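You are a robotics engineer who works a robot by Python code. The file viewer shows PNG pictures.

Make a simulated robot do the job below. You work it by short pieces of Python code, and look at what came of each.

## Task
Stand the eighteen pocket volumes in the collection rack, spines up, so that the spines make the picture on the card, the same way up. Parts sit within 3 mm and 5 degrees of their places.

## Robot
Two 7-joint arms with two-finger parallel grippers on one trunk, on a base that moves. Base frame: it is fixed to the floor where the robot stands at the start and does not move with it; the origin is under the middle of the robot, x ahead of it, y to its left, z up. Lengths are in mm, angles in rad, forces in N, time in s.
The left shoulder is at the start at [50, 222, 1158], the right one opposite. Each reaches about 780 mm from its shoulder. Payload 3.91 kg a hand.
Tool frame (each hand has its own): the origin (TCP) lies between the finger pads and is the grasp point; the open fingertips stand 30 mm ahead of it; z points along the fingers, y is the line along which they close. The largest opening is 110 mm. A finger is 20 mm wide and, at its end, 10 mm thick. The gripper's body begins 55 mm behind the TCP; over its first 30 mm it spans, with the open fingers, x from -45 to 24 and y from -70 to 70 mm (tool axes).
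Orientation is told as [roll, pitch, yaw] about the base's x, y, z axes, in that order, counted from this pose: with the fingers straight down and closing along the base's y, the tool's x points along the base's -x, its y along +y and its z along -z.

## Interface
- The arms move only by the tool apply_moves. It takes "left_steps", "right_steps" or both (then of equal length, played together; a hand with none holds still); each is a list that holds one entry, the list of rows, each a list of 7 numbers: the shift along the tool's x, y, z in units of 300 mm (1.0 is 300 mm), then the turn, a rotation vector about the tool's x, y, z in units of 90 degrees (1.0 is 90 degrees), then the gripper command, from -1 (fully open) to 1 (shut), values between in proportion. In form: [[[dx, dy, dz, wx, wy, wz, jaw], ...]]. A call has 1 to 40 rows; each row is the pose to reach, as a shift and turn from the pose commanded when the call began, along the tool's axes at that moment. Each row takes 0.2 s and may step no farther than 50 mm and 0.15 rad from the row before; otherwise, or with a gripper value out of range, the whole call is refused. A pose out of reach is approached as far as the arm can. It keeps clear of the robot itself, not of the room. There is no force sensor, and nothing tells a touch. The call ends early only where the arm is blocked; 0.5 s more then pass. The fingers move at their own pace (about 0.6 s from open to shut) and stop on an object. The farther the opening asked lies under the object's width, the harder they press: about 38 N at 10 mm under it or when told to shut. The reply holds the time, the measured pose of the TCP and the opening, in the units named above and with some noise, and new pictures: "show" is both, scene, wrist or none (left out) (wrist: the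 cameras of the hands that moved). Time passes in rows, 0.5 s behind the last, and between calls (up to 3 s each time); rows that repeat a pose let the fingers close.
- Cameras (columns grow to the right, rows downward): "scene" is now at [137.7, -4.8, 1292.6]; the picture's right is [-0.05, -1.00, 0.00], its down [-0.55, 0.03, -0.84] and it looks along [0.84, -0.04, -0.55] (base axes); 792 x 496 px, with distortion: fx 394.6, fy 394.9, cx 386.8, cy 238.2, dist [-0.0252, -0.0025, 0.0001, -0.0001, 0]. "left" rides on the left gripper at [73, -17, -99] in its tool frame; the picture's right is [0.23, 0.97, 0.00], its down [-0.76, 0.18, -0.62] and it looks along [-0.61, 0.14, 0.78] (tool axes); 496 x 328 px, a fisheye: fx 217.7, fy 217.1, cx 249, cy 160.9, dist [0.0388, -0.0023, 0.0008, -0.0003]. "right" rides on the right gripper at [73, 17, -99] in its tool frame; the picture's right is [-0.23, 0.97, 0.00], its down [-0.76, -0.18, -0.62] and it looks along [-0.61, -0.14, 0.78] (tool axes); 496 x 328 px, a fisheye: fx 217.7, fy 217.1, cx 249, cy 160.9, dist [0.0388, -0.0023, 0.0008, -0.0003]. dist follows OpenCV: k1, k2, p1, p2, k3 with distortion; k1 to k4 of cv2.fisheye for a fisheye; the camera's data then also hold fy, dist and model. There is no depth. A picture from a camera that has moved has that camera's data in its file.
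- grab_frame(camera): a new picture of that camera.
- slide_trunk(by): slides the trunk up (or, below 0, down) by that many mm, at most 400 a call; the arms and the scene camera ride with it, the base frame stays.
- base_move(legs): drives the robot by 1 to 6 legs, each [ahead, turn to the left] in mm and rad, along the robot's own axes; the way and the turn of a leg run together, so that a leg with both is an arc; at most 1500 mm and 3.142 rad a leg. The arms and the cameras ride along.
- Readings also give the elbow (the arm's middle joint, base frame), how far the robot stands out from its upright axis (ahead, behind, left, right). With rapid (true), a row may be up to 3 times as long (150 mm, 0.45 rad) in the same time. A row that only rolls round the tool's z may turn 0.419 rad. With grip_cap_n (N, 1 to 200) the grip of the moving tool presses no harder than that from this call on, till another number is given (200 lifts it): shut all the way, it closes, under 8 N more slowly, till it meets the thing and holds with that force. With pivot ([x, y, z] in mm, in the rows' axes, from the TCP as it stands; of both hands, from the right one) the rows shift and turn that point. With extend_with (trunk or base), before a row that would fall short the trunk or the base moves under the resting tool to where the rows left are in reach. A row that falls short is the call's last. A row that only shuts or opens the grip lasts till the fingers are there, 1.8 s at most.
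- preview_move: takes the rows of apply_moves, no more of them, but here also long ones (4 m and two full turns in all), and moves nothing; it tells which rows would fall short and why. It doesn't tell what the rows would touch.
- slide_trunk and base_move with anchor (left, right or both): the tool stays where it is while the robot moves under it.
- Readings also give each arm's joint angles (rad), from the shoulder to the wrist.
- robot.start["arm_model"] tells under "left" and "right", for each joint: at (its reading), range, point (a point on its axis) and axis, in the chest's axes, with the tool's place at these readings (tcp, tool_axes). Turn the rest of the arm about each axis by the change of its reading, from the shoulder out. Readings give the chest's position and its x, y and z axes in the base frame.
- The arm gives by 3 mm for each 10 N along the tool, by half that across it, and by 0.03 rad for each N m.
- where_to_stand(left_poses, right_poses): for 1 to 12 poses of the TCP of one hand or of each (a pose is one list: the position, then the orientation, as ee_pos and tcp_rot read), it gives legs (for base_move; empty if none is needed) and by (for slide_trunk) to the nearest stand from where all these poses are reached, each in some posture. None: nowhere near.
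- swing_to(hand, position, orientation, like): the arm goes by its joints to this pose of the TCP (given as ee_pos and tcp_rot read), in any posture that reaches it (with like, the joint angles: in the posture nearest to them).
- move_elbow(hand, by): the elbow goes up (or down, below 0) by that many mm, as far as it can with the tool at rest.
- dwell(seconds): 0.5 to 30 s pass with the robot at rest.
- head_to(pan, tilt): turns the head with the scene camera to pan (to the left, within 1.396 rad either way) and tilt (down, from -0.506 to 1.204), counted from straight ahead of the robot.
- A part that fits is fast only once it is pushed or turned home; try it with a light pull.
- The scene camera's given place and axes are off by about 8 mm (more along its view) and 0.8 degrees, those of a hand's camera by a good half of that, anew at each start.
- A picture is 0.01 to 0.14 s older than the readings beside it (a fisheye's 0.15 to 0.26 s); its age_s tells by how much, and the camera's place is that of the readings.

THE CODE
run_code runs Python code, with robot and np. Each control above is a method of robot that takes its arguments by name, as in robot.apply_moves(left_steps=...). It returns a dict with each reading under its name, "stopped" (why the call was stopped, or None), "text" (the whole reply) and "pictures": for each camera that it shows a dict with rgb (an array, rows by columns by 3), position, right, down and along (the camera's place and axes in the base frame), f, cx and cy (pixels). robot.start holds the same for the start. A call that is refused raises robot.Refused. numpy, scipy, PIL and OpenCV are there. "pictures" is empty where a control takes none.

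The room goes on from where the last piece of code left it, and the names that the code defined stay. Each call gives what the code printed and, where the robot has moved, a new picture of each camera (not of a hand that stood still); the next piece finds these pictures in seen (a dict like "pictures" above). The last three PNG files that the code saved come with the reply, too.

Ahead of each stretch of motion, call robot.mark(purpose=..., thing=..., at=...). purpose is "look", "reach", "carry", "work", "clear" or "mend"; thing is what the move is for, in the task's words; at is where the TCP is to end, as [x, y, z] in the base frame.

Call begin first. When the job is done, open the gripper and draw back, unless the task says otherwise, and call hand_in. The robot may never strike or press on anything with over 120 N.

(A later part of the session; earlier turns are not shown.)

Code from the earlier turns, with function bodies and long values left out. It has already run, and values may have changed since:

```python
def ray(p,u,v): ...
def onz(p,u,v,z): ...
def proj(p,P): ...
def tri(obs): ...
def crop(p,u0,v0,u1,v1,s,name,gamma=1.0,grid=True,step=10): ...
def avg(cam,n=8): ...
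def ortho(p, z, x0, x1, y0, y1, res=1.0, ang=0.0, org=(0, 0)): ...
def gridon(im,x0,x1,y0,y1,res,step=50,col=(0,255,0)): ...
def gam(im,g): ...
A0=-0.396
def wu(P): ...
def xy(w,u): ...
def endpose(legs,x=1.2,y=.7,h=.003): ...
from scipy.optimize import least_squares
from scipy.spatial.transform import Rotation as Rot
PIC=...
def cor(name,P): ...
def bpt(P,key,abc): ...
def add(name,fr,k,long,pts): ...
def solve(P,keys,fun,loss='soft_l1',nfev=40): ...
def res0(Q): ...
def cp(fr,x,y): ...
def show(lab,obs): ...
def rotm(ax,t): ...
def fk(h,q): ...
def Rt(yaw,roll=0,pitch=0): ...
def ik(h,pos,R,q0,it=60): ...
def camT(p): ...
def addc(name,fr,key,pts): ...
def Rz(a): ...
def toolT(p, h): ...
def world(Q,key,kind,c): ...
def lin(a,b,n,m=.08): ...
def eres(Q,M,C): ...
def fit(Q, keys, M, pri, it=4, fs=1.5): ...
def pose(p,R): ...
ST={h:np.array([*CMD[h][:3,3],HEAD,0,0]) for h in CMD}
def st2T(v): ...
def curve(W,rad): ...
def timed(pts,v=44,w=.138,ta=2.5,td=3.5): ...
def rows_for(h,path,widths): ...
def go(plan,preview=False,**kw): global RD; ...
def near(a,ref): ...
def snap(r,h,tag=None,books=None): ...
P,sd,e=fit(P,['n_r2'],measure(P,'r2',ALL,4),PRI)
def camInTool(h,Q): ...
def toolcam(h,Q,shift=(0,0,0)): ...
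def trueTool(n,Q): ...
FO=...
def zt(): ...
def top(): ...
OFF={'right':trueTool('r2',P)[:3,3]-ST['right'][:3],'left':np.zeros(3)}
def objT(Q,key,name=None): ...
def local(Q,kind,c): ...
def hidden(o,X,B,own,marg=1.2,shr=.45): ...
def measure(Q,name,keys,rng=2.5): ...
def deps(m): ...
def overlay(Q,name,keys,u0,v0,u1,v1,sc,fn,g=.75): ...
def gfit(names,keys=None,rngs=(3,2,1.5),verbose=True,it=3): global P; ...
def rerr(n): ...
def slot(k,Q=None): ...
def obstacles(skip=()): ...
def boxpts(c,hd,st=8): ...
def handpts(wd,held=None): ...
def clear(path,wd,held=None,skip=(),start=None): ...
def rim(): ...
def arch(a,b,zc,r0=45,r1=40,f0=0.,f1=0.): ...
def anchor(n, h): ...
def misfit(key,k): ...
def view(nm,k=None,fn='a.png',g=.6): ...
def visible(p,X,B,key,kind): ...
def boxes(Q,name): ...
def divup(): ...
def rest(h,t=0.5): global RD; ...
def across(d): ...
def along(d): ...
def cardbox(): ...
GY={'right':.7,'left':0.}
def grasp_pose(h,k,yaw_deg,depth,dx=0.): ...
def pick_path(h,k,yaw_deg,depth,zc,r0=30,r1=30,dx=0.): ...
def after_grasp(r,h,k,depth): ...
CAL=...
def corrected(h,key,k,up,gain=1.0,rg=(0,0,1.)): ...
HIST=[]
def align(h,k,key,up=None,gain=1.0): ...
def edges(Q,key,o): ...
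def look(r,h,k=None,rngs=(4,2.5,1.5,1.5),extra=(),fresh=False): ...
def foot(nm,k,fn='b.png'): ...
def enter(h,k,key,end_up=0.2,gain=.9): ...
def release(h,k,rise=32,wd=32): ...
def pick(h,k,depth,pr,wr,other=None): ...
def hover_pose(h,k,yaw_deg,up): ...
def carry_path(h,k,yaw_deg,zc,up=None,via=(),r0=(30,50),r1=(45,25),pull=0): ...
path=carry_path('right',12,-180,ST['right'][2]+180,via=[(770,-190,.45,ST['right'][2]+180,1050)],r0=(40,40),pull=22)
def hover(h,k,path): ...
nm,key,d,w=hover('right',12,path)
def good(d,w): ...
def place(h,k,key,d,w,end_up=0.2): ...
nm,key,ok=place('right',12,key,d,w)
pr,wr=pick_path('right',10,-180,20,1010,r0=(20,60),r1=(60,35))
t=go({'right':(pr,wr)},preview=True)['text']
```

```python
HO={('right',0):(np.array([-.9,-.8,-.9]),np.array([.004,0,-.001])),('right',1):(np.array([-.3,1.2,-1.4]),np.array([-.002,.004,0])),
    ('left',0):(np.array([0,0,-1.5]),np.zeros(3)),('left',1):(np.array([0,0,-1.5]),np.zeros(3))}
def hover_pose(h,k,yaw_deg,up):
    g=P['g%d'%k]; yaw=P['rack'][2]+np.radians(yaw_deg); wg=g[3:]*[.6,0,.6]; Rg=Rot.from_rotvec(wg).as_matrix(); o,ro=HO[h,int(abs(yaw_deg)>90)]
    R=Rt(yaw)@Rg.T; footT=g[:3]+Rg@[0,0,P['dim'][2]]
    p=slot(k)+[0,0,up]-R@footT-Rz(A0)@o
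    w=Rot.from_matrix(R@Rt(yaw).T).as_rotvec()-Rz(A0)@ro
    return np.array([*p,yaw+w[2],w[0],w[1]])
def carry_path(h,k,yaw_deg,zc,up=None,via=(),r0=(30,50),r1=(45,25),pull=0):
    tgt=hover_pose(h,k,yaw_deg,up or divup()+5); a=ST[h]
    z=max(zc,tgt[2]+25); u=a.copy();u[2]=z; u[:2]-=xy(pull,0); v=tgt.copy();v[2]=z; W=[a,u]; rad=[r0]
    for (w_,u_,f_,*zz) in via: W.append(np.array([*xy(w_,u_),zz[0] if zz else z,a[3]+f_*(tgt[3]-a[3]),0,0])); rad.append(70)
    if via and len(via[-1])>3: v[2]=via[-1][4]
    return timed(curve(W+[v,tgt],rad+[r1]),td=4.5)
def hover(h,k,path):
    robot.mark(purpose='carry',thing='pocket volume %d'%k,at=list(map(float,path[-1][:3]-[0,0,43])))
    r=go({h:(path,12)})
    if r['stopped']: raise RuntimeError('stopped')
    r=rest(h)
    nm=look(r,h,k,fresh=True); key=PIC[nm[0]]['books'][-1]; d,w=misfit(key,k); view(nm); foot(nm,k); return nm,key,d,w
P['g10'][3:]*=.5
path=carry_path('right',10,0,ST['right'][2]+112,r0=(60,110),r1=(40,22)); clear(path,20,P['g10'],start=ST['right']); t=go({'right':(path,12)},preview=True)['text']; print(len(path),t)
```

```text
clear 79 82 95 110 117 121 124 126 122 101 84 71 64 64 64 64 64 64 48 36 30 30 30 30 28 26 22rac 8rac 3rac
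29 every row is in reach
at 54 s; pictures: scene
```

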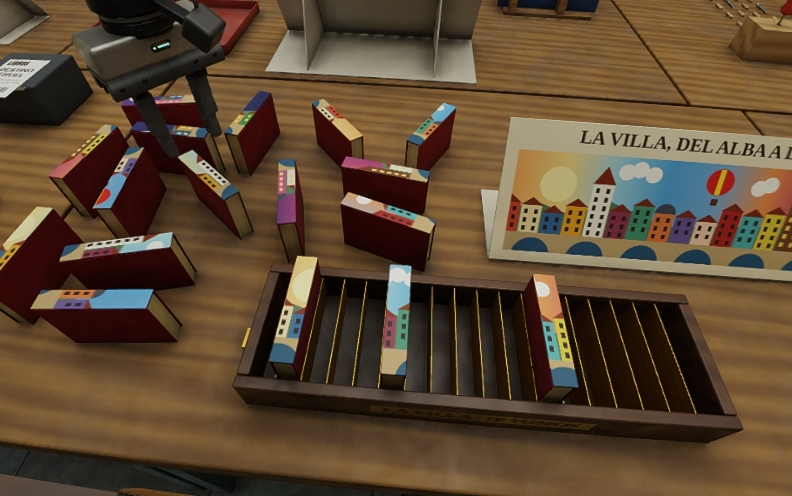

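```python
def align(h,k,key,up=None,gain=1.0):
    d0,w0=misfit(key,k)
    tgt=corrected(h,key,k,up or divup()+1.4,gain)
    go({h:(np.array([tgt]),12)}); r=rest(h)
    nm=look(r,h,k,rngs=(3,1.5,1.5)); key=PIC[nm[0]]['books'][-1]; d,w=misfit(key,k); HIST.append((h,k,d0,w0,gain,d,w)); return nm,key,d,w
def enter(h,k,key,end_up=0.2,gain=.9):
    d0,w0=misfit(key,k); s0=ST[h].copy()
    tgt=corrected(h,key,k,divup()-7,gain); a=tgt.copy(); a[2]=s0[2]-max(0,d0[2]-divup()-2); b_=tgt.copy(); b_[2]=tgt[2]+3.5
    r=go({h:(np.array([a,b_,tgt]),12)},show='both')
    g=P['g%d'%k].copy(); nm=look(r,h,k,rngs=(5,3,1.5),fresh=True); key=PIC[nm[0]]['books'][-1]; d,w=misfit(key,k)
    if d[2]>divup()-1.8:
        r=rest(h); nm=look(r,h,k,rngs=(5,3,1.5),fresh=True); key=PIC[nm[0]]['books'][-1]; d,w=misfit(key,k)
    HIST.append((h,k,d0,w0,gain,d,w))
    if d[2]>divup()-1.8: print('NOT IN'); return nm,key,False
    tgt=corrected(h,key,k,end_up,gain=.3,rg=(.6,0,.3)); tgt[2]=s0[2]-d0[2]+end_up
    path=timed(curve([ST[h],tgt],[]),v=18,ta=1.5,td=2.5)
    r=go({h:(path,12)},show='both')
    nm=look(r,h,k,fresh=True); key=PIC[nm[0]]['books'][-1]; d,w=misfit(key,k)
    return nm,key,abs(d[2]-end_up)<4
nm,key,d,w=hover('right',10,path)
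nm,key,ok=place('right',10,key,d,w)
```

```text
right t 60.1 stop None err [ 0.9 -0.4 -1. ] rot [0.003, -0.004, -0.39] w 20.1 q [1.824, 0.583, -1.7, 2.314, -1.412, 1.435, -1.456] elbow [ 643. -311.] 1222.3 chest z 1158.5
t 60.6 [ 0.6 -0.4 -0.9] [0.003, -0.004, -0.39] [1.824, 0.583, -1.7, 2.314, -1.41, 1.435, -1.456]
fit 1528 0.167
in hand (alone) [0.26 0.64 6.48] [10.5  2.7 -1.6]
['r26', 's26'] off [-0.5   0.28 -0.75] rot mrad [ 3.5 -2.1  2.3]
foot vs slot 10: along 1.05 across 1.03 up 43.15 | roll -5.8 pitch 0.6 yaw 8.2 mrad
foot vs slot 10: along 1.05 across 1.03 up 43.15 | roll -5.8 pitch 0.6 yaw 8.2 mrad
right t 61.1 stop None err [ 0.3 -0.4  0.2] rot [0.003, -0.003, -0.4] w 20.1 q [1.819, 0.586, -1.705, 2.32, -1.419, 1.431, -1.443] elbow [ 645. -310.] 1218.0 chest z 1158.5
t 61.6 [ 0.3 -0.5 -0.2] [0.005, -0.003, -0.399] [1.819, 0.586, -1.705, 2.32, -1.421, 1.431, -1.445]
fit 1535 0.163
in hand (alone) [0.3  0.67 6.38] [12.1  3.1 -0.1]
fit 3066 0.165
in hand (all)   [0.28 0.66 6.45] [11.2  2.9 -1.1]
['r27', 's27'] off [-0.28  0.08 -0.09] rot mrad [ 3.5 -2.3  1.3]
foot vs slot 10: along 0.19 across -0.24 up 40.65 | roll -6.6 pitch 0.7 yaw -1.5 mrad
foot vs slot 10: along 0.19 across -0.24 up 40.65 | roll -6.6 pitch 0.7 yaw -1.5 mrad
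right t 62.7 stop None err [ 0.5 -0.8  0.2] rot [0.005, -0.003, -0.399] w 20.1 q [1.794, 0.585, -1.728, 2.325, -1.459, 1.417, -1.436] elbow [ 647. -309.] 1214.5 chest z 1158.5
fit 1482 0.164
in hand (alone) [0.36 0.69 6.55] [14.8  1.  -1.8]
['r28', 's28'] off [ 0.16 -0.34 -0.96] rot mrad [ 3.4 -2.9 -0.2]
foot vs slot 10: along 0.57 across -0.68 up 29.99 | roll -10.3 pitch -1.8 yaw -0.8 mrad
right t 63.9 stop None err [ 0.3  0.2 -0.6] rot [0.005, -0.001, -0.399] w 20.1 q [1.728, 0.571, -1.787, 2.323, -1.564, 1.382, -1.419] elbow [ 651. -303.] 1194.6 chest z 1158.6
fit 1338 0.158
in hand (alone) [0.25 0.53 6.54] [13.4  0.5  0.7]
['r29', 's29'] off [-0.34  0.56 -0.7 ] rot mrad [-2.9  0.8  0.4]
foot vs slot 10: along -0.26 across -0.16 up -0.50 | roll -9.0 pitch 1.3 yaw -2.4 mrad
OK
at 64 s; pictures: scene, right, b.png, a.png
```

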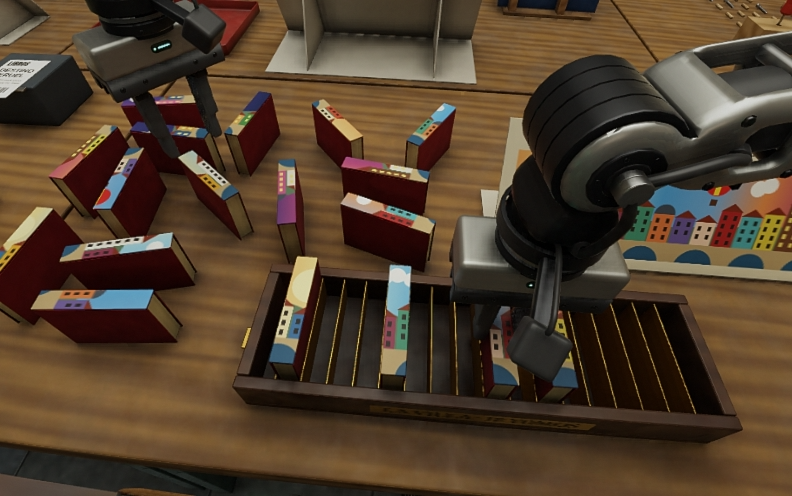

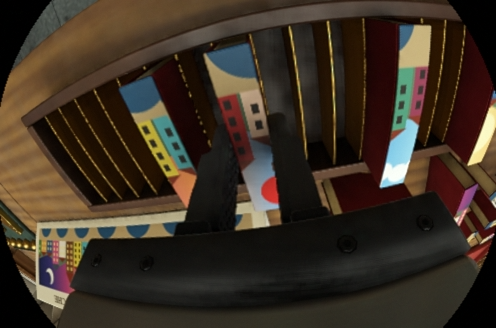

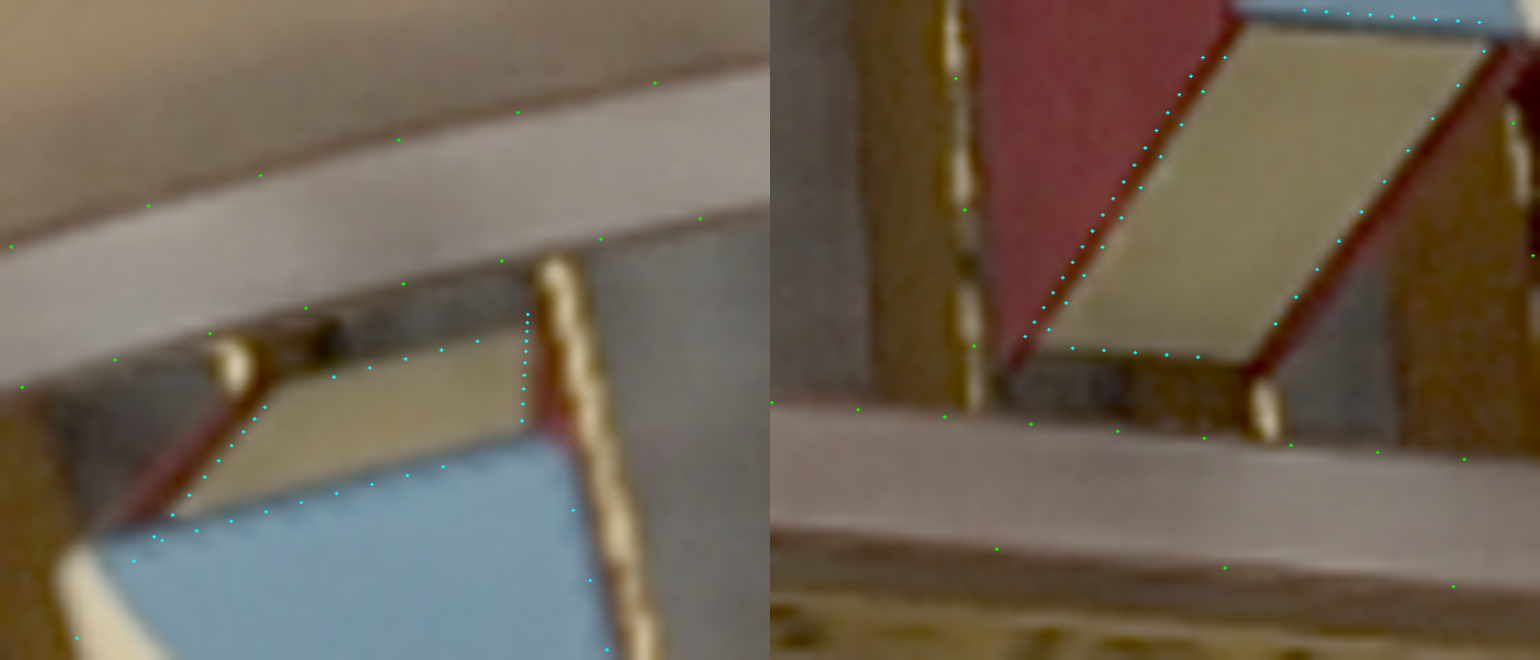

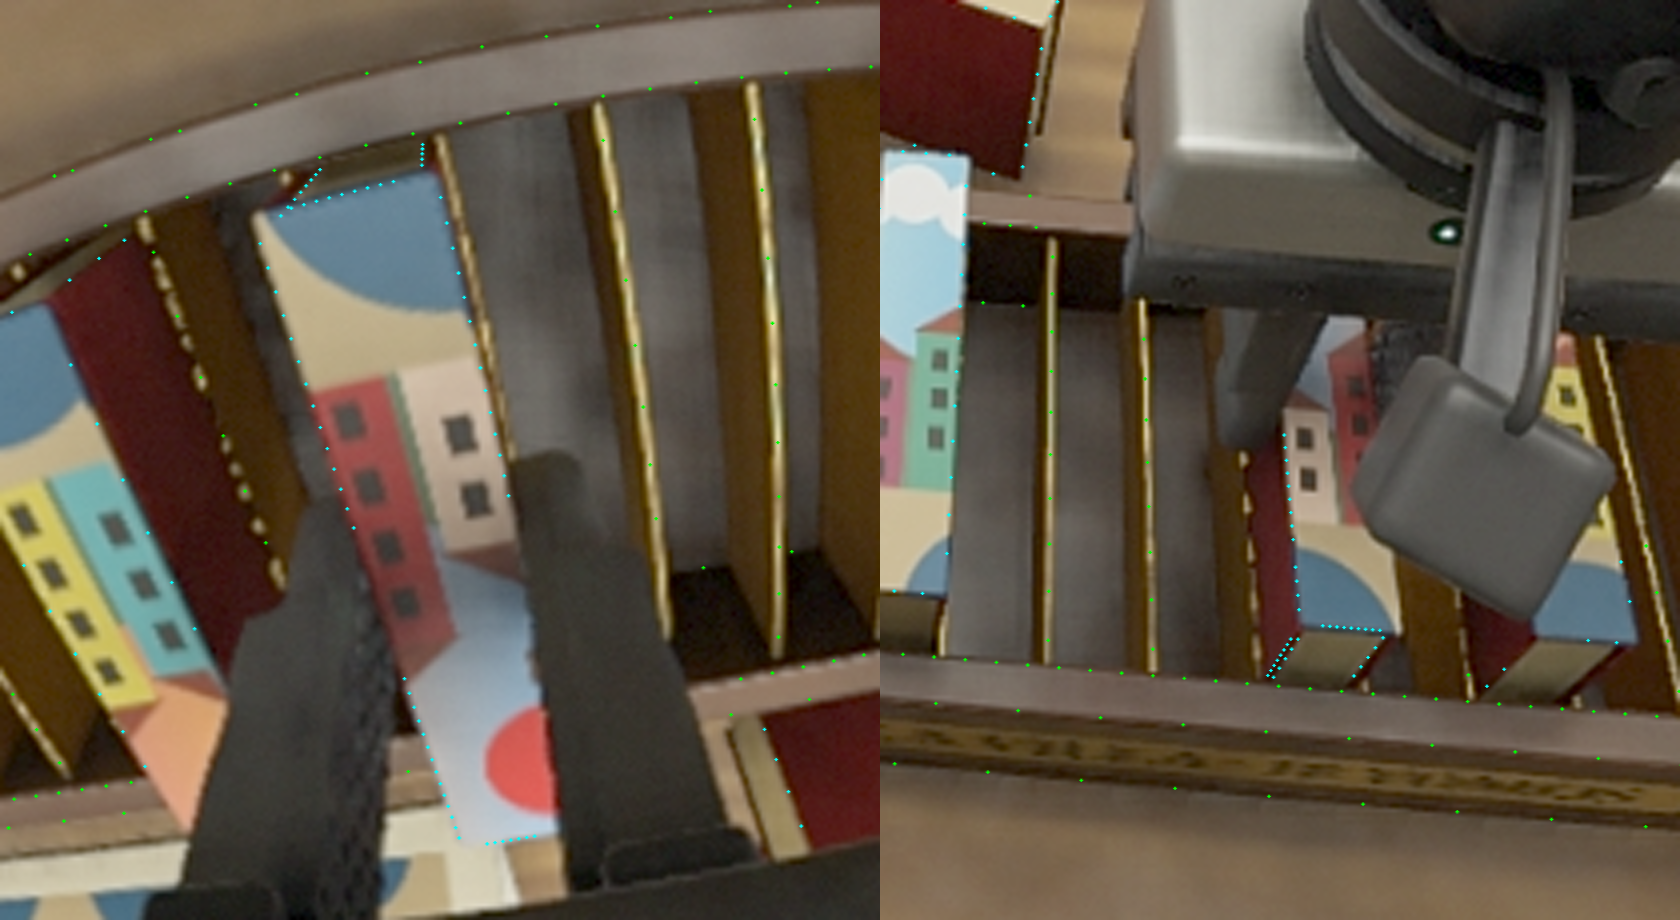

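```python
crop(PIC['l13'],170,90,340,190,9,'a.png',.55,step=5)
crop(PIC['s25'],130,85,240,175,11,'b.png',.5,step=5)
crop(PIC['L1'],110,85,380,185,6,'c.png',.55,step=5)
for k in (1,9,13,14,16,18):
    pz=[[*map(float,slot(k)[:2]),z,0,0,A0] for z in(960,1060)]
    print(k,robot.where_to_stand(left_poses=pz)['text'].replace('\n',' '))
pz=[[*map(float,slot(k)[:2]),z,0,0,A0] for z in(960,1070) for k in(18,7)]+[[*map(float,P[b_][:2]),z,0,0,float(P[b_][2])] for b_ in('b16','b7','b13') for z in(955,1060)]
print(robot.where_to_stand(left_poses=pz)['text'])
```

```text
1 legs: [] by: 0.0
9 legs: [[0.0, -1.571], [75.0, 0.0], [0.0, 1.571]] by: 0.0
13 legs: [[0.0, 1.107], [-167.7, 0.0], [0.0, -1.107]] by: 0.0
14 legs: [[0.0, 0.785], [-106.1, 0.0], [0.0, -1.047]] by: 0.0
16 legs: [[0.0, 1.25], [-237.2, 0.0], [0.0, -1.25]] by: 0.0
18 legs: [[0.0, -1.571], [300.0, 0.0], [0.0, 1.571]] by: 0.0
legs: [[0.0, -1.571], [-75.0, 0.0], [0.0, 0.524]]
by: -200.0
at 64 s; pictures: scene, a.png, b.png, c.png
```

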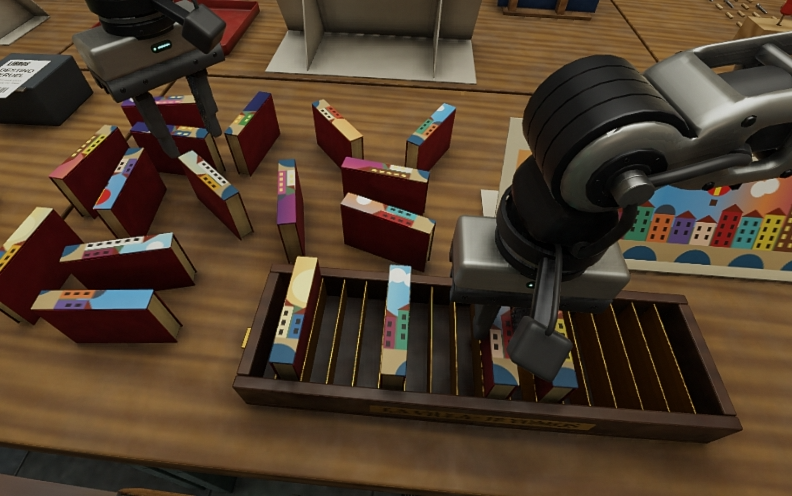

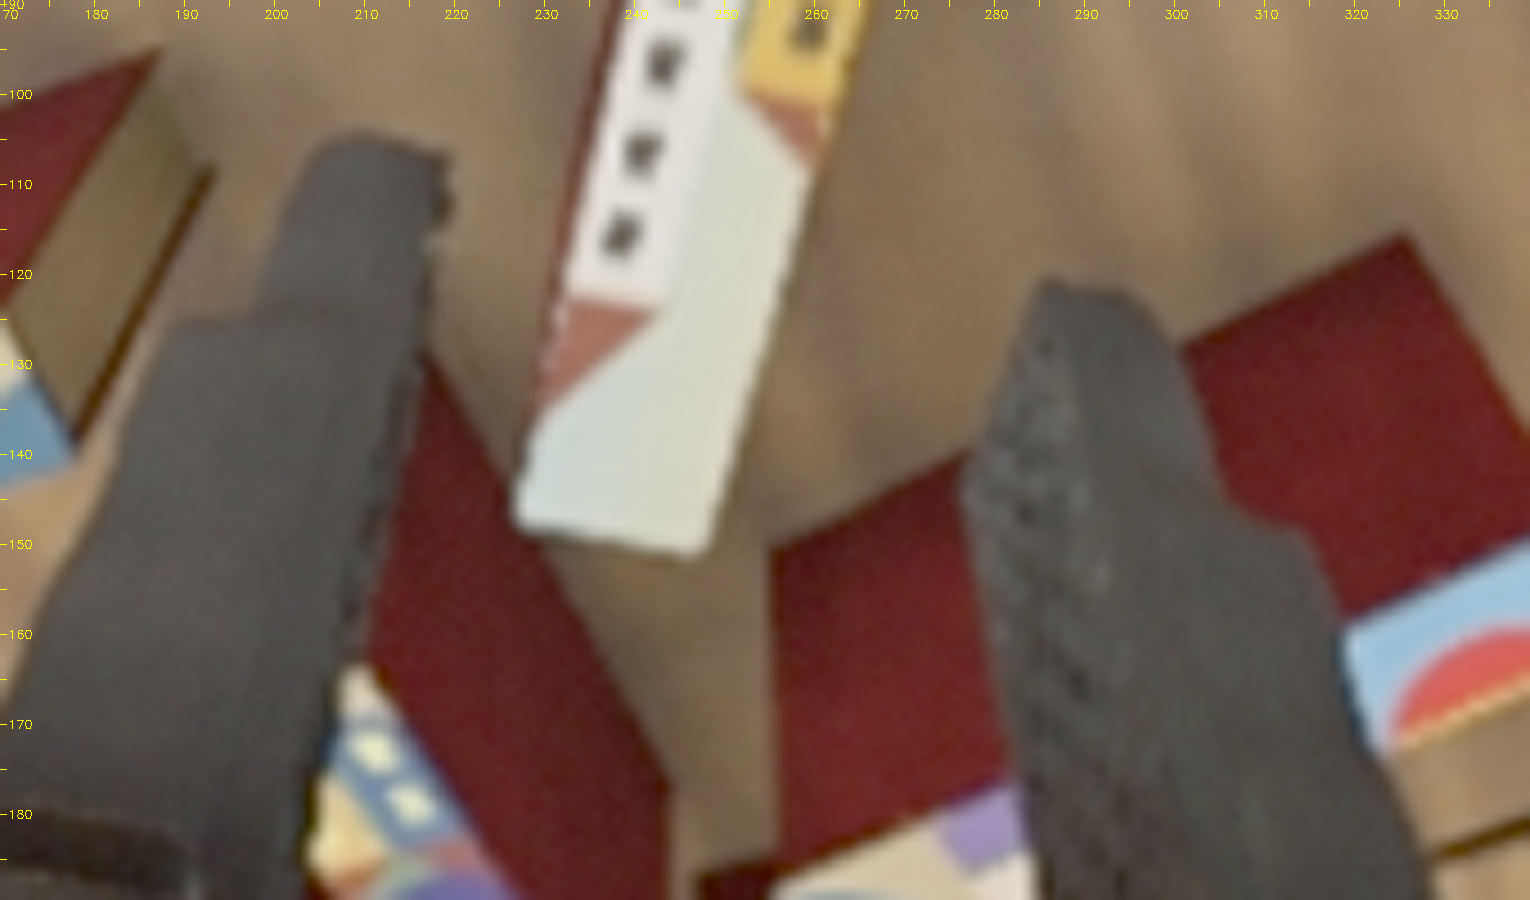

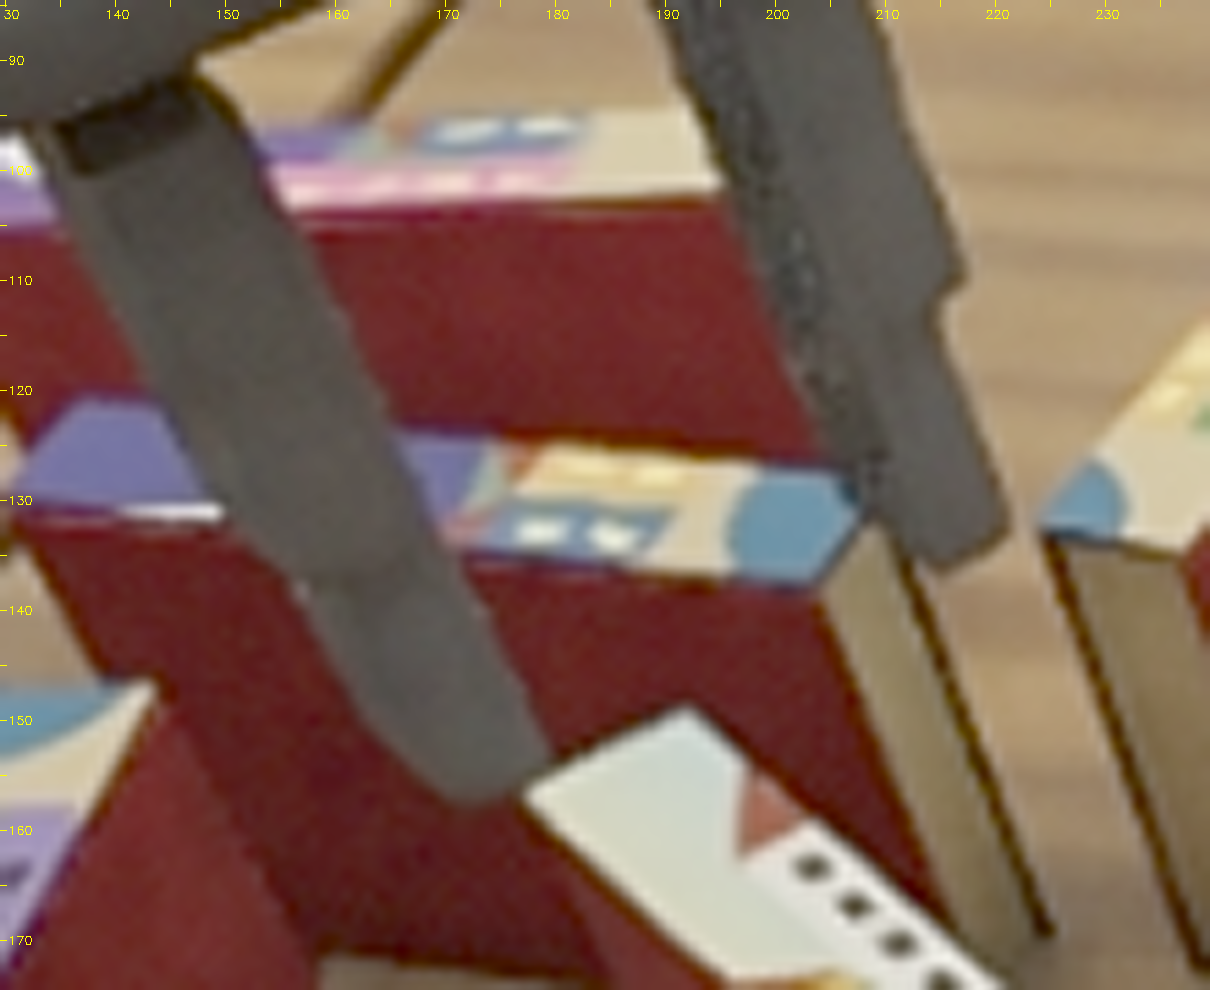

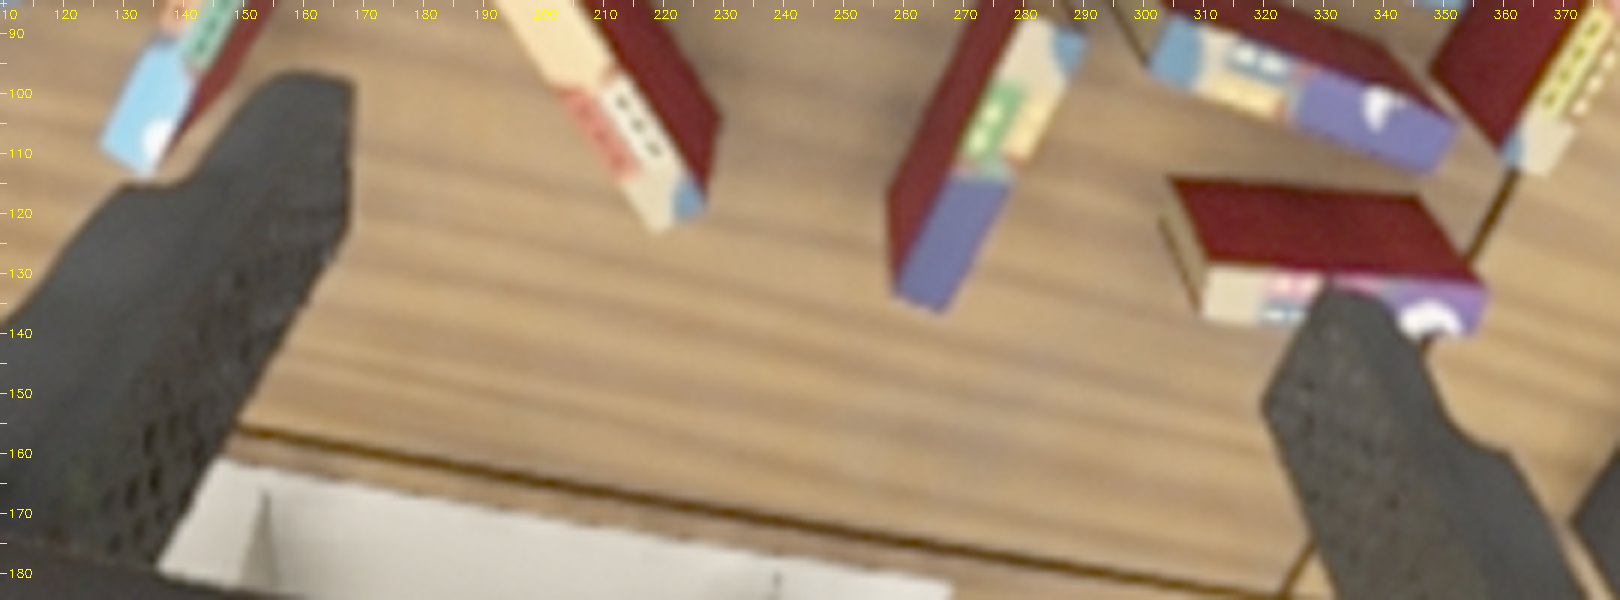

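```python
CAL+=['r15','s15','r21','s21','r22','s22','r26','s26','r27','s27']
for n in('r15','s15'): PIC[n]['books'][-1]='g2_r15@r15'
for a,k in(('21',12),('22',12),('26',10),('27',10)):
    for n in('r'+a,'s'+a): PIC[n]['books'][-1]='g%d_r%s@r%s'%(k,a,a)
for n in('r14','s14'): PIC[n]['books'][-1]='g2_r14@r14'
sd=gfit(CAL,rngs=(1.5,),verbose=False,it=3)
for k in('scene','left','right','zt','dim','rdim','rin','rack','pg','bias'): print(k,P[k],sd[k])
FO['left']=[((10,-21.1,30),cp((170,90,9),447,155)),((10,21.1,30),cp((170,90,9),1040,280)),((-10,21.1,30),cp((170,90,9),960,480)),
  ((10,-55,30),cp((110,85,6),354,82)),((-10,-55,30),cp((110,85,6),350,232)),((10,55,30),cp((110,85,6),1325,287)),((-10,55,30),cp((110,85,6),1260,405))]
for h in('left','right'):
    rr=least_squares(lambda x:np.concatenate([proj(toolcam(h,P,x),X)-uv for X,uv in FO[h]]),np.zeros(3)); print(h,toolcam(h,P)['position'],rr.x,rr.fun.round(1))
T=trueTool('l13',P); Ti=np.linalg.inv(T)
for a,b_ in((cp((170,90,9),447,155),cp((130,85,11),942,574)),):
    X,e=tri([(cor('l13',P),*a),(cor('s25',P),*b_)]); print((Ti@np.r_[X,1])[:3],e)
X,e=tri([(cor('r2',P),*cp((170,95,9),1058,150)),(cor('s2',P),*cp((610,185,11),200,408))]); print((np.linalg.inv(trueTool('r2',P))@np.r_[X,1])[:3],e)
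print(T[:3,3]-ST['left'][:3],Ti@np.r_[P['b4'][:2],top(),1])
for n in CAL:
    if n[0] in 'rl': print(n,Rz(A0).T@(trueTool(n,P)[:3,3]-PIC[n]['st'][:3]),Rz(A0).T@rerr(n)*1e3)
```

```text
fit 21879 0.157
scene [-1.599 12.094 -9.392  0.016  0.016 -0.009] [0.441 0.387 0.572 0.    0.001 0.001]
left [-0.278  3.894 -1.307 -0.007 -0.003 -0.001] [0.685 0.747 0.662 0.001 0.001 0.001]
right [-1.783 -0.922  9.528 -0.001  0.    -0.   ] [0.242 0.323 0.377 0.    0.001 0.001]
zt [862.942] [0.202]
dim [109.772  20.581  74.458] [0.12  0.027 0.087]
rdim [133.471 444.024  49.454] [0.145 0.474 0.077]
rin [113.897 421.38    3.116   8.538  23.36 ] [0.123 0.449 0.049 0.115 0.025]
rack [ 575.466 -250.65    -0.397] [0.282 0.282 0.001]
pg [1.392 1.795 2.399] [0.026 0.044 0.228]
bias [-0.006 -0.117] [0.006 0.007]
left [  70.766  -16.764 -102.449] [-1.071  0.463  7.376] [ 1.4 -0.4 -0.3 -0.8 -0.4  1.4  0.  -0.9 -0.2  0.9 -0.1 -1.3 -0.5  1.3]
right [ 68.321  14.079 -90.976] [-1.662 -0.557  7.627] [ 0.3 -1.4  1.   1.3 -1.2 -1.1 -0.4 -0.6  0.4  0.3  0.  -0.8 -0.1  2.5]
[  9.487 -22.469  24.984] [array([0., 0.]), array([ 0., -0.])]
[ 7.759 23.675 28.514] [array([ 0. , -0.1]), array([ 0., -0.])]
[-0.035  0.26  -1.672] [ 0.395  0.19  71.247  1.   ]
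r2 [0.701 0.286 0.196] [ 2.899 -1.481 -0.629]
r3 [ 0.184  0.94  -0.317] [ 2.163  0.994 -1.537]
r6 [-0.002 -0.371 -1.447] [ 1.701  0.73  -1.088]
r8 [ 0.476 -0.899 -0.548] [-2.66  -0.396 -2.409]
r9 [-0.13  -0.516 -0.754] [-2.702  0.629 -3.009]
r11 [-0.403 -0.45   1.205] [-3.475 -0.246 -5.865]
l13 [-0.133  0.227 -1.672] [ 0.663 -0.651  2.088]
r14 [ 2.479  0.405 -2.084] [ 2.464 -1.826 -0.96 ]
r15 [-1.18  -0.723 -1.469] [ 3.655  1.2   -0.858]
r21 [-1.302  0.859 -1.732] [-1.438  6.091 -2.047]
r22 [-0.827  1.216 -1.294] [-2.022  4.779  1.139]
r26 [-0.648  0.436 -0.574] [ 3.003 -1.036  2.231]
r27 [-0.431  0.237  0.091] [ 2.977 -1.203  1.21 ]
at 64 s; pictures: none, as the robot has not moved
```

```python
TIP={'right':26.,'left':25.5}
r=release('right',10)
OFF['left']=np.array([0,.2,-1.6]); GY['left']=-.4
tgt=grasp_pose('left',4,51,20); pr=timed(curve([ST['left'],tgt],[]),v=30); wr=[42]*(len(pr)+1)+[12]; pr=np.vstack([pr,tgt,tgt])
park=np.array([*xy(570,-320),1065,A0-.1,0,0]); up_=ST['right'].copy(); up_[2]+=45
pp=timed(curve([ST['right'],up_,park],[(35,80)])); print(len(pr),len(pp))
n0=len(pp)-len(pr)
clear(pr,wr,skip=['b4']); clear(pp,32)
t=go({'left':(pr,wr),'right':(pp,32)},preview=True)['text']; print(t)
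if t.startswith('every row'): nm=pick('left',4,20,pr,wr,other={'right':(pp,32)})
```

```text
right t 65.3 stop None err [ 0.5 -1.5  0.5] rot [0.005, -0.001, -0.399] w 32.2 q [1.789, 0.59, -1.712, 2.325, -1.454, 1.429, -1.442] elbow [ 645. -311.] 1211.4 chest z 1158.5
8 11
clear 63 55 49 45 43 43 43 55
clear 20k10 31 50 62 71 96 111 116 123 132 138
right hand would fall short: row 6 (row 6: joint 4 at its end (1 is at the shoulder); short by 21.0 mm and 0.0 rad; another posture of the arm reaches the last pose; with extend_with the robot looks for a place from which the rows are in reach)
at 65 s; pictures: scene, right
```

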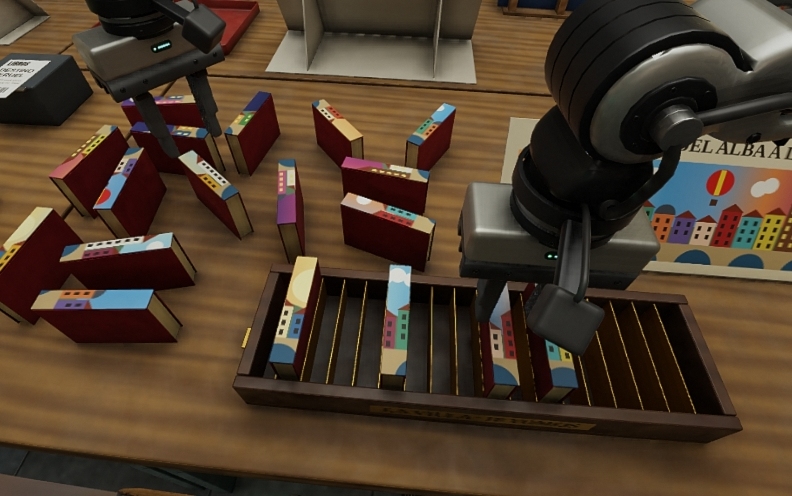

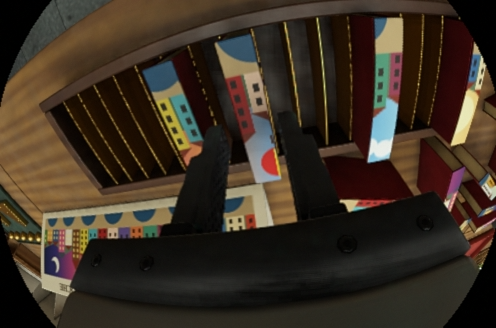

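```python
park=np.array([*xy(632,-345),1065,A0-.25,0,0])
pp=timed(curve([ST['right'],up_,park],[(35,80)])); clear(pp,32)
t=go({'left':(pr,wr),'right':(pp,32)},preview=True)['text']; print(t)
if t.startswith('every row'): nm=pick('left',4,20,pr,wr,other={'right':(pp,32)})
```

```text
clear 19k10 30 49 61 68 89 109 113 118 131 143 150
every row is in reach
left t 68.1 stop None err [-0.5 -0.6  0.2] rot [0.0, 0.0, 0.496] w 20.4 q [1.784, 0.925, -1.916, 1.766, -1.478, 1.375, -1.422] elbow [597. 510.] 1188.9 chest z 1154.4
right t 68.1 stop None err [-0.7 -0.5  1.3] rot [0.001, -0.002, -0.642] w 32.2 q [1.899, 1.662, -1.504, 2.128, -1.381, 1.915, -2.414] elbow [ 383. -452.] 1153.1 chest z 1154.4
fit 1260 0.148
in hand (alone) [-0.46 -0.17  5.95] [ 6.3 -6.2  3.5]
['l30', 's30'] off [-0.8   0.19 -0.94] rot mrad [-0.3  0.4  3.3]
foot vs slot 12: along 0.78 across -0.38 up 0.05 | roll -0.1 pitch 0.9 yaw 1.3 mrad
foot vs slot 10: along -1.06 across 0.58 up -0.16 | roll 2.0 pitch 1.9 yaw -0.8 mrad
at 68 s; pictures: scene, right, left, a.png
```

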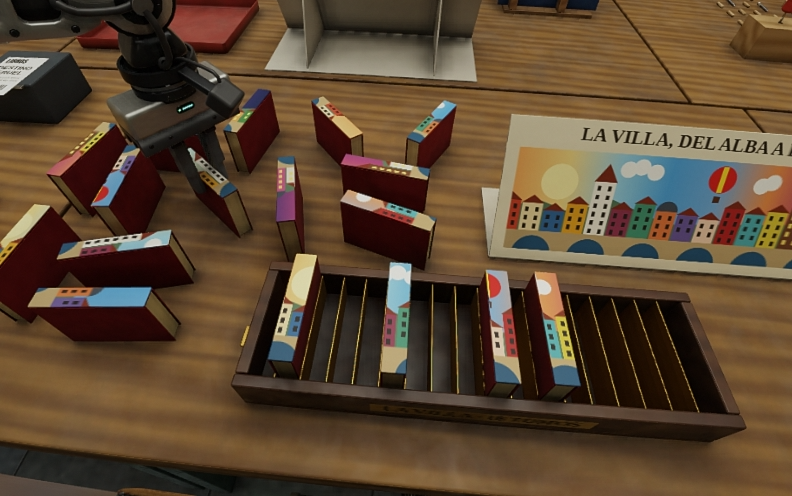

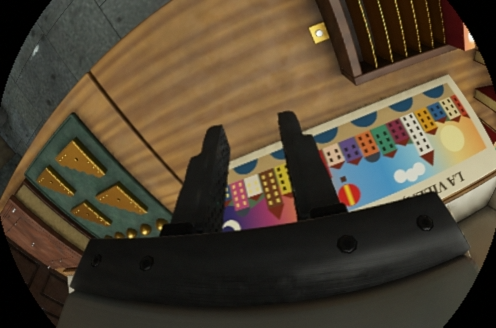

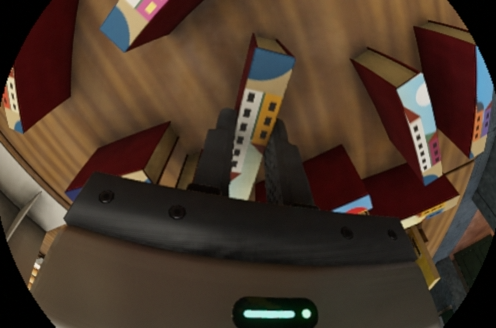

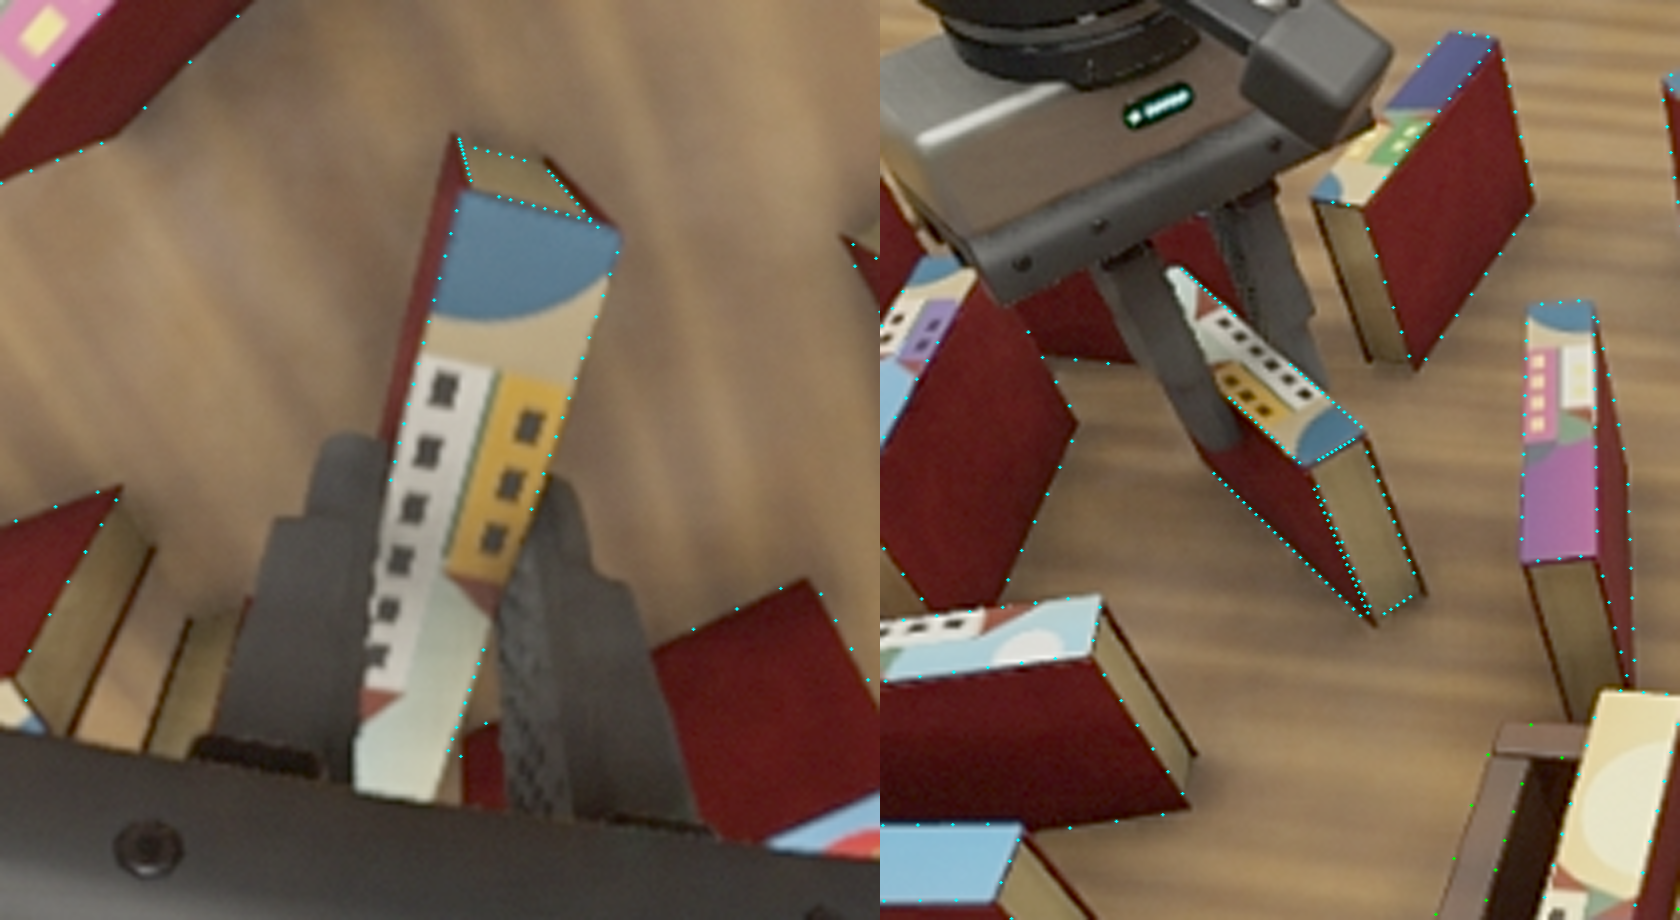

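```python
def carry(h,k,yaw_deg,lift=106,**kw):
    path=carry_path(h,k,yaw_deg,ST[h][2]+lift,**kw); clear(path,20,P['g%d'%k],start=ST[h]); t=go({h:(path,12)},preview=True)['text']; print(len(path),t)
    return path,t.startswith('every row')
path,ok=carry('left',4,0,r0=(22,40),r1=(35,20))
if ok: nm,key,d,w=hover('left',4,path)
```

```text
clear 26 26 26 33 40 36 27 24k2 24k2 24k2 22k2 21rac 8rac 3rac
14 every row is in reach
left t 71.3 stop None err [ 2.6 -0.3  1. ] rot [0.007, -0.001, -0.394] w 20.4 q [1.888, 0.464, -1.745, 2.265, -1.367, 1.377, -1.368] elbow [664. 402.] 1241.8 chest z 1158.8
t 71.8 [ 2.6 -0.5  1.1] [0.007, -0.001, -0.392] [1.888, 0.464, -1.745, 2.265, -1.367, 1.377, -1.368]
fit 1169 0.167
in hand (alone) [-0.97 -0.13  6.49] [10.6  2.7  3.1]
['l31', 's31'] off [0.71 0.96 0.13] rot mrad [ 1.3  0.6 -1.5]
foot vs slot 4: along 0.98 across 0.61 up 43.89 | roll -5.5 pitch 3.2 yaw -2.5 mrad
at 72 s; pictures: scene, left, a.png, b.png
```

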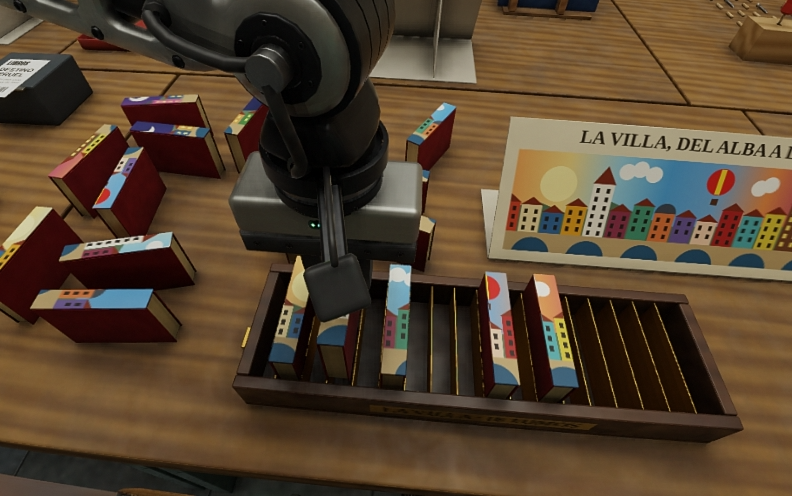

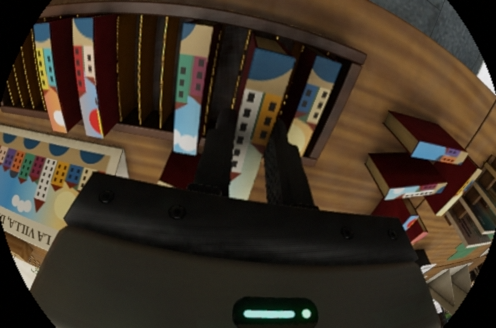

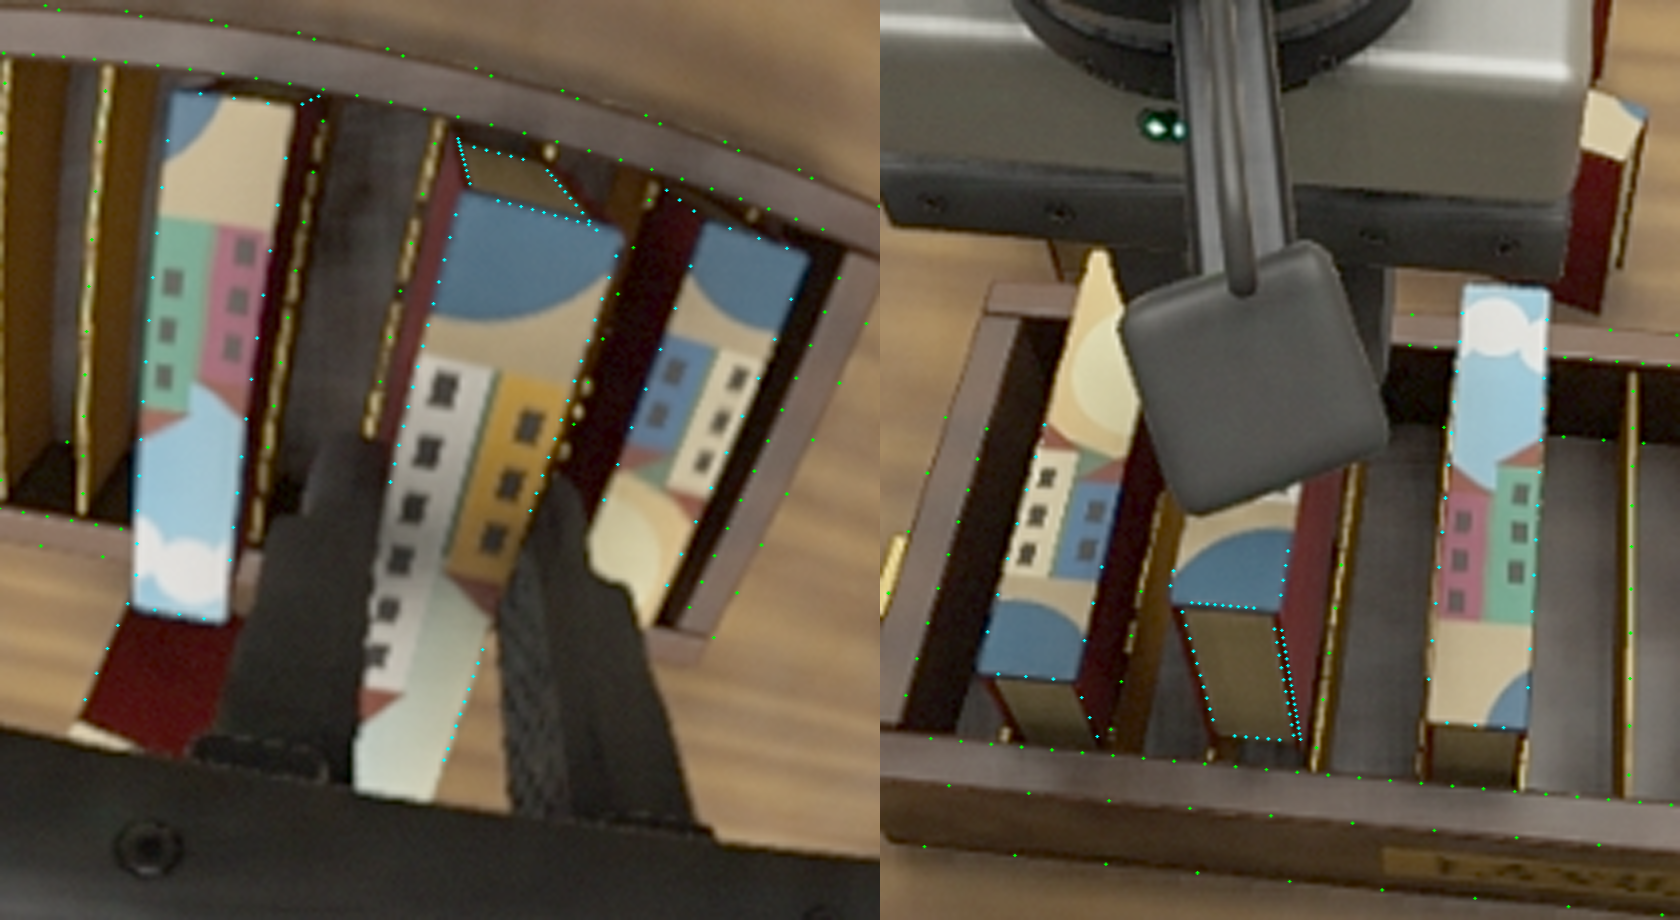

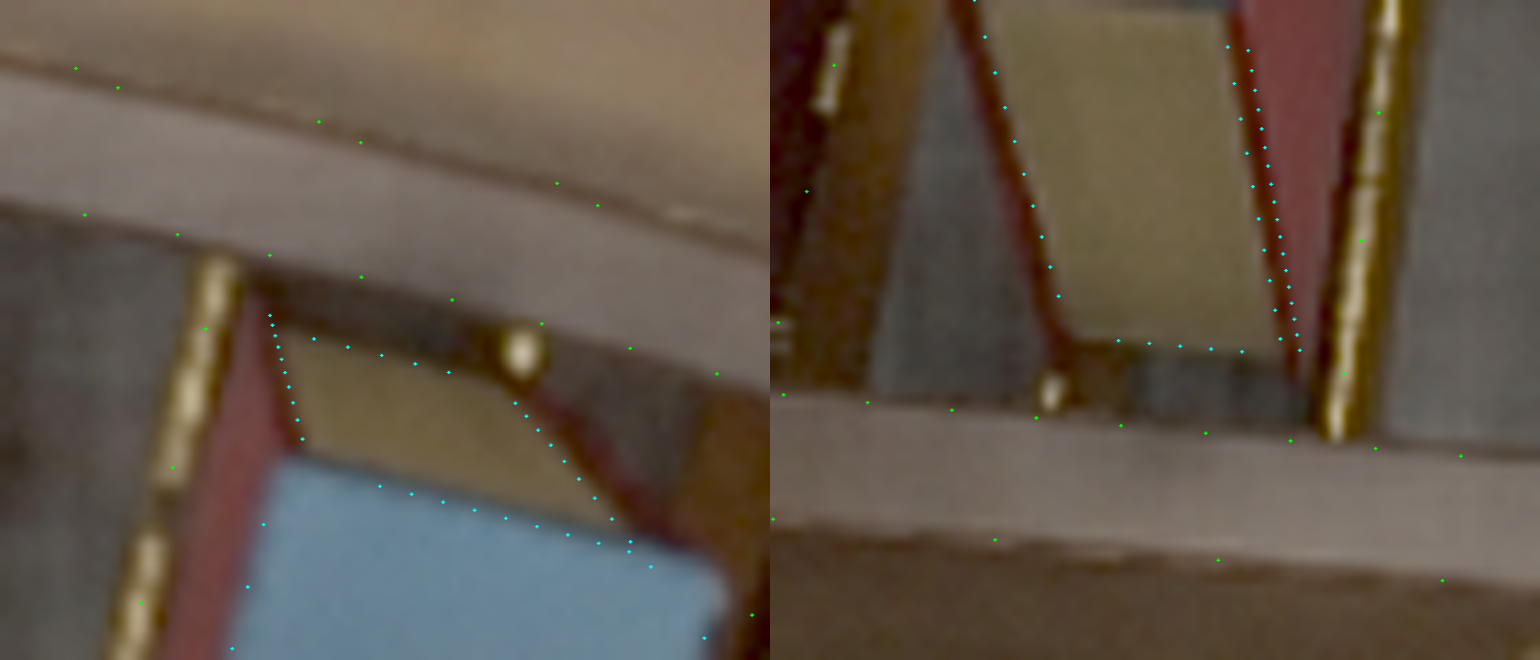

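```python
def place(h,k,key,d,w,end_up=0.2):
    nm=None; e=lambda d,w: abs(d[1])+abs(w[2])*55*.6
    for i in range(2):
        if e(d,w)<.8 and abs(d[0])<1.6: break
        nm,key,d,w=align(h,k,key,up=divup()+(2.0 if i==0 else 1.4),gain=.85)
    else:
        if not(e(d,w)<.8 and abs(d[0])<1.6): print('not aligned'); foot(nm,k); return nm,key,False
    nm,key,ok=enter(h,k,key,end_up,gain=.85); view(nm); print('OK' if ok else 'CHECK'); return nm,key,ok
nm,key,ok=place('left',4,key,d,w)
```

```text
foot vs slot 4: along 0.98 across 0.61 up 43.89 | roll -5.5 pitch 3.2 yaw -2.5 mrad
left t 72.7 stop None err [ 0.2 -0.7  0.2] rot [0.007, -0.001, -0.394] w 20.4 q [1.88, 0.449, -1.78, 2.269, -1.4, 1.346, -1.354] elbow [670. 396.] 1239.2 chest z 1156.5
fit 1115 0.179
in hand (alone) [-0.95 -0.04  6.97] [14.8  0.5  3.4]
['l32', 's32'] off [-0.02 -0.09  1.76] rot mrad [ 3.6 -0.5 -4.3]
foot vs slot 4: along -0.35 across -1.01 up 31.95 | roll -7.4 pitch -0.1 yaw -3.1 mrad
left t 73.7 stop None err [ 1.9 -2.4  2.1] rot [0.009, 0.0, -0.394] w 20.4 q [1.817, 0.431, -1.843, 2.265, -1.497, 1.311, -1.332] elbow [674. 391.] 1217.4 chest z 1156.5
fit 1015 0.17
in hand (alone) [-0.93 -0.1   6.11] [25.4  6.1  1.9]
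['l33', 's33'] off [-0.02  0.17  2.71] rot mrad [-2.8  1.6 -5.4]
foot vs slot 4: along -0.85 across -1.81 up 3.18 | roll -19.9 pitch 7.7 yaw -1.7 mrad
OK
at 74 s; pictures: scene, left, a.png
```

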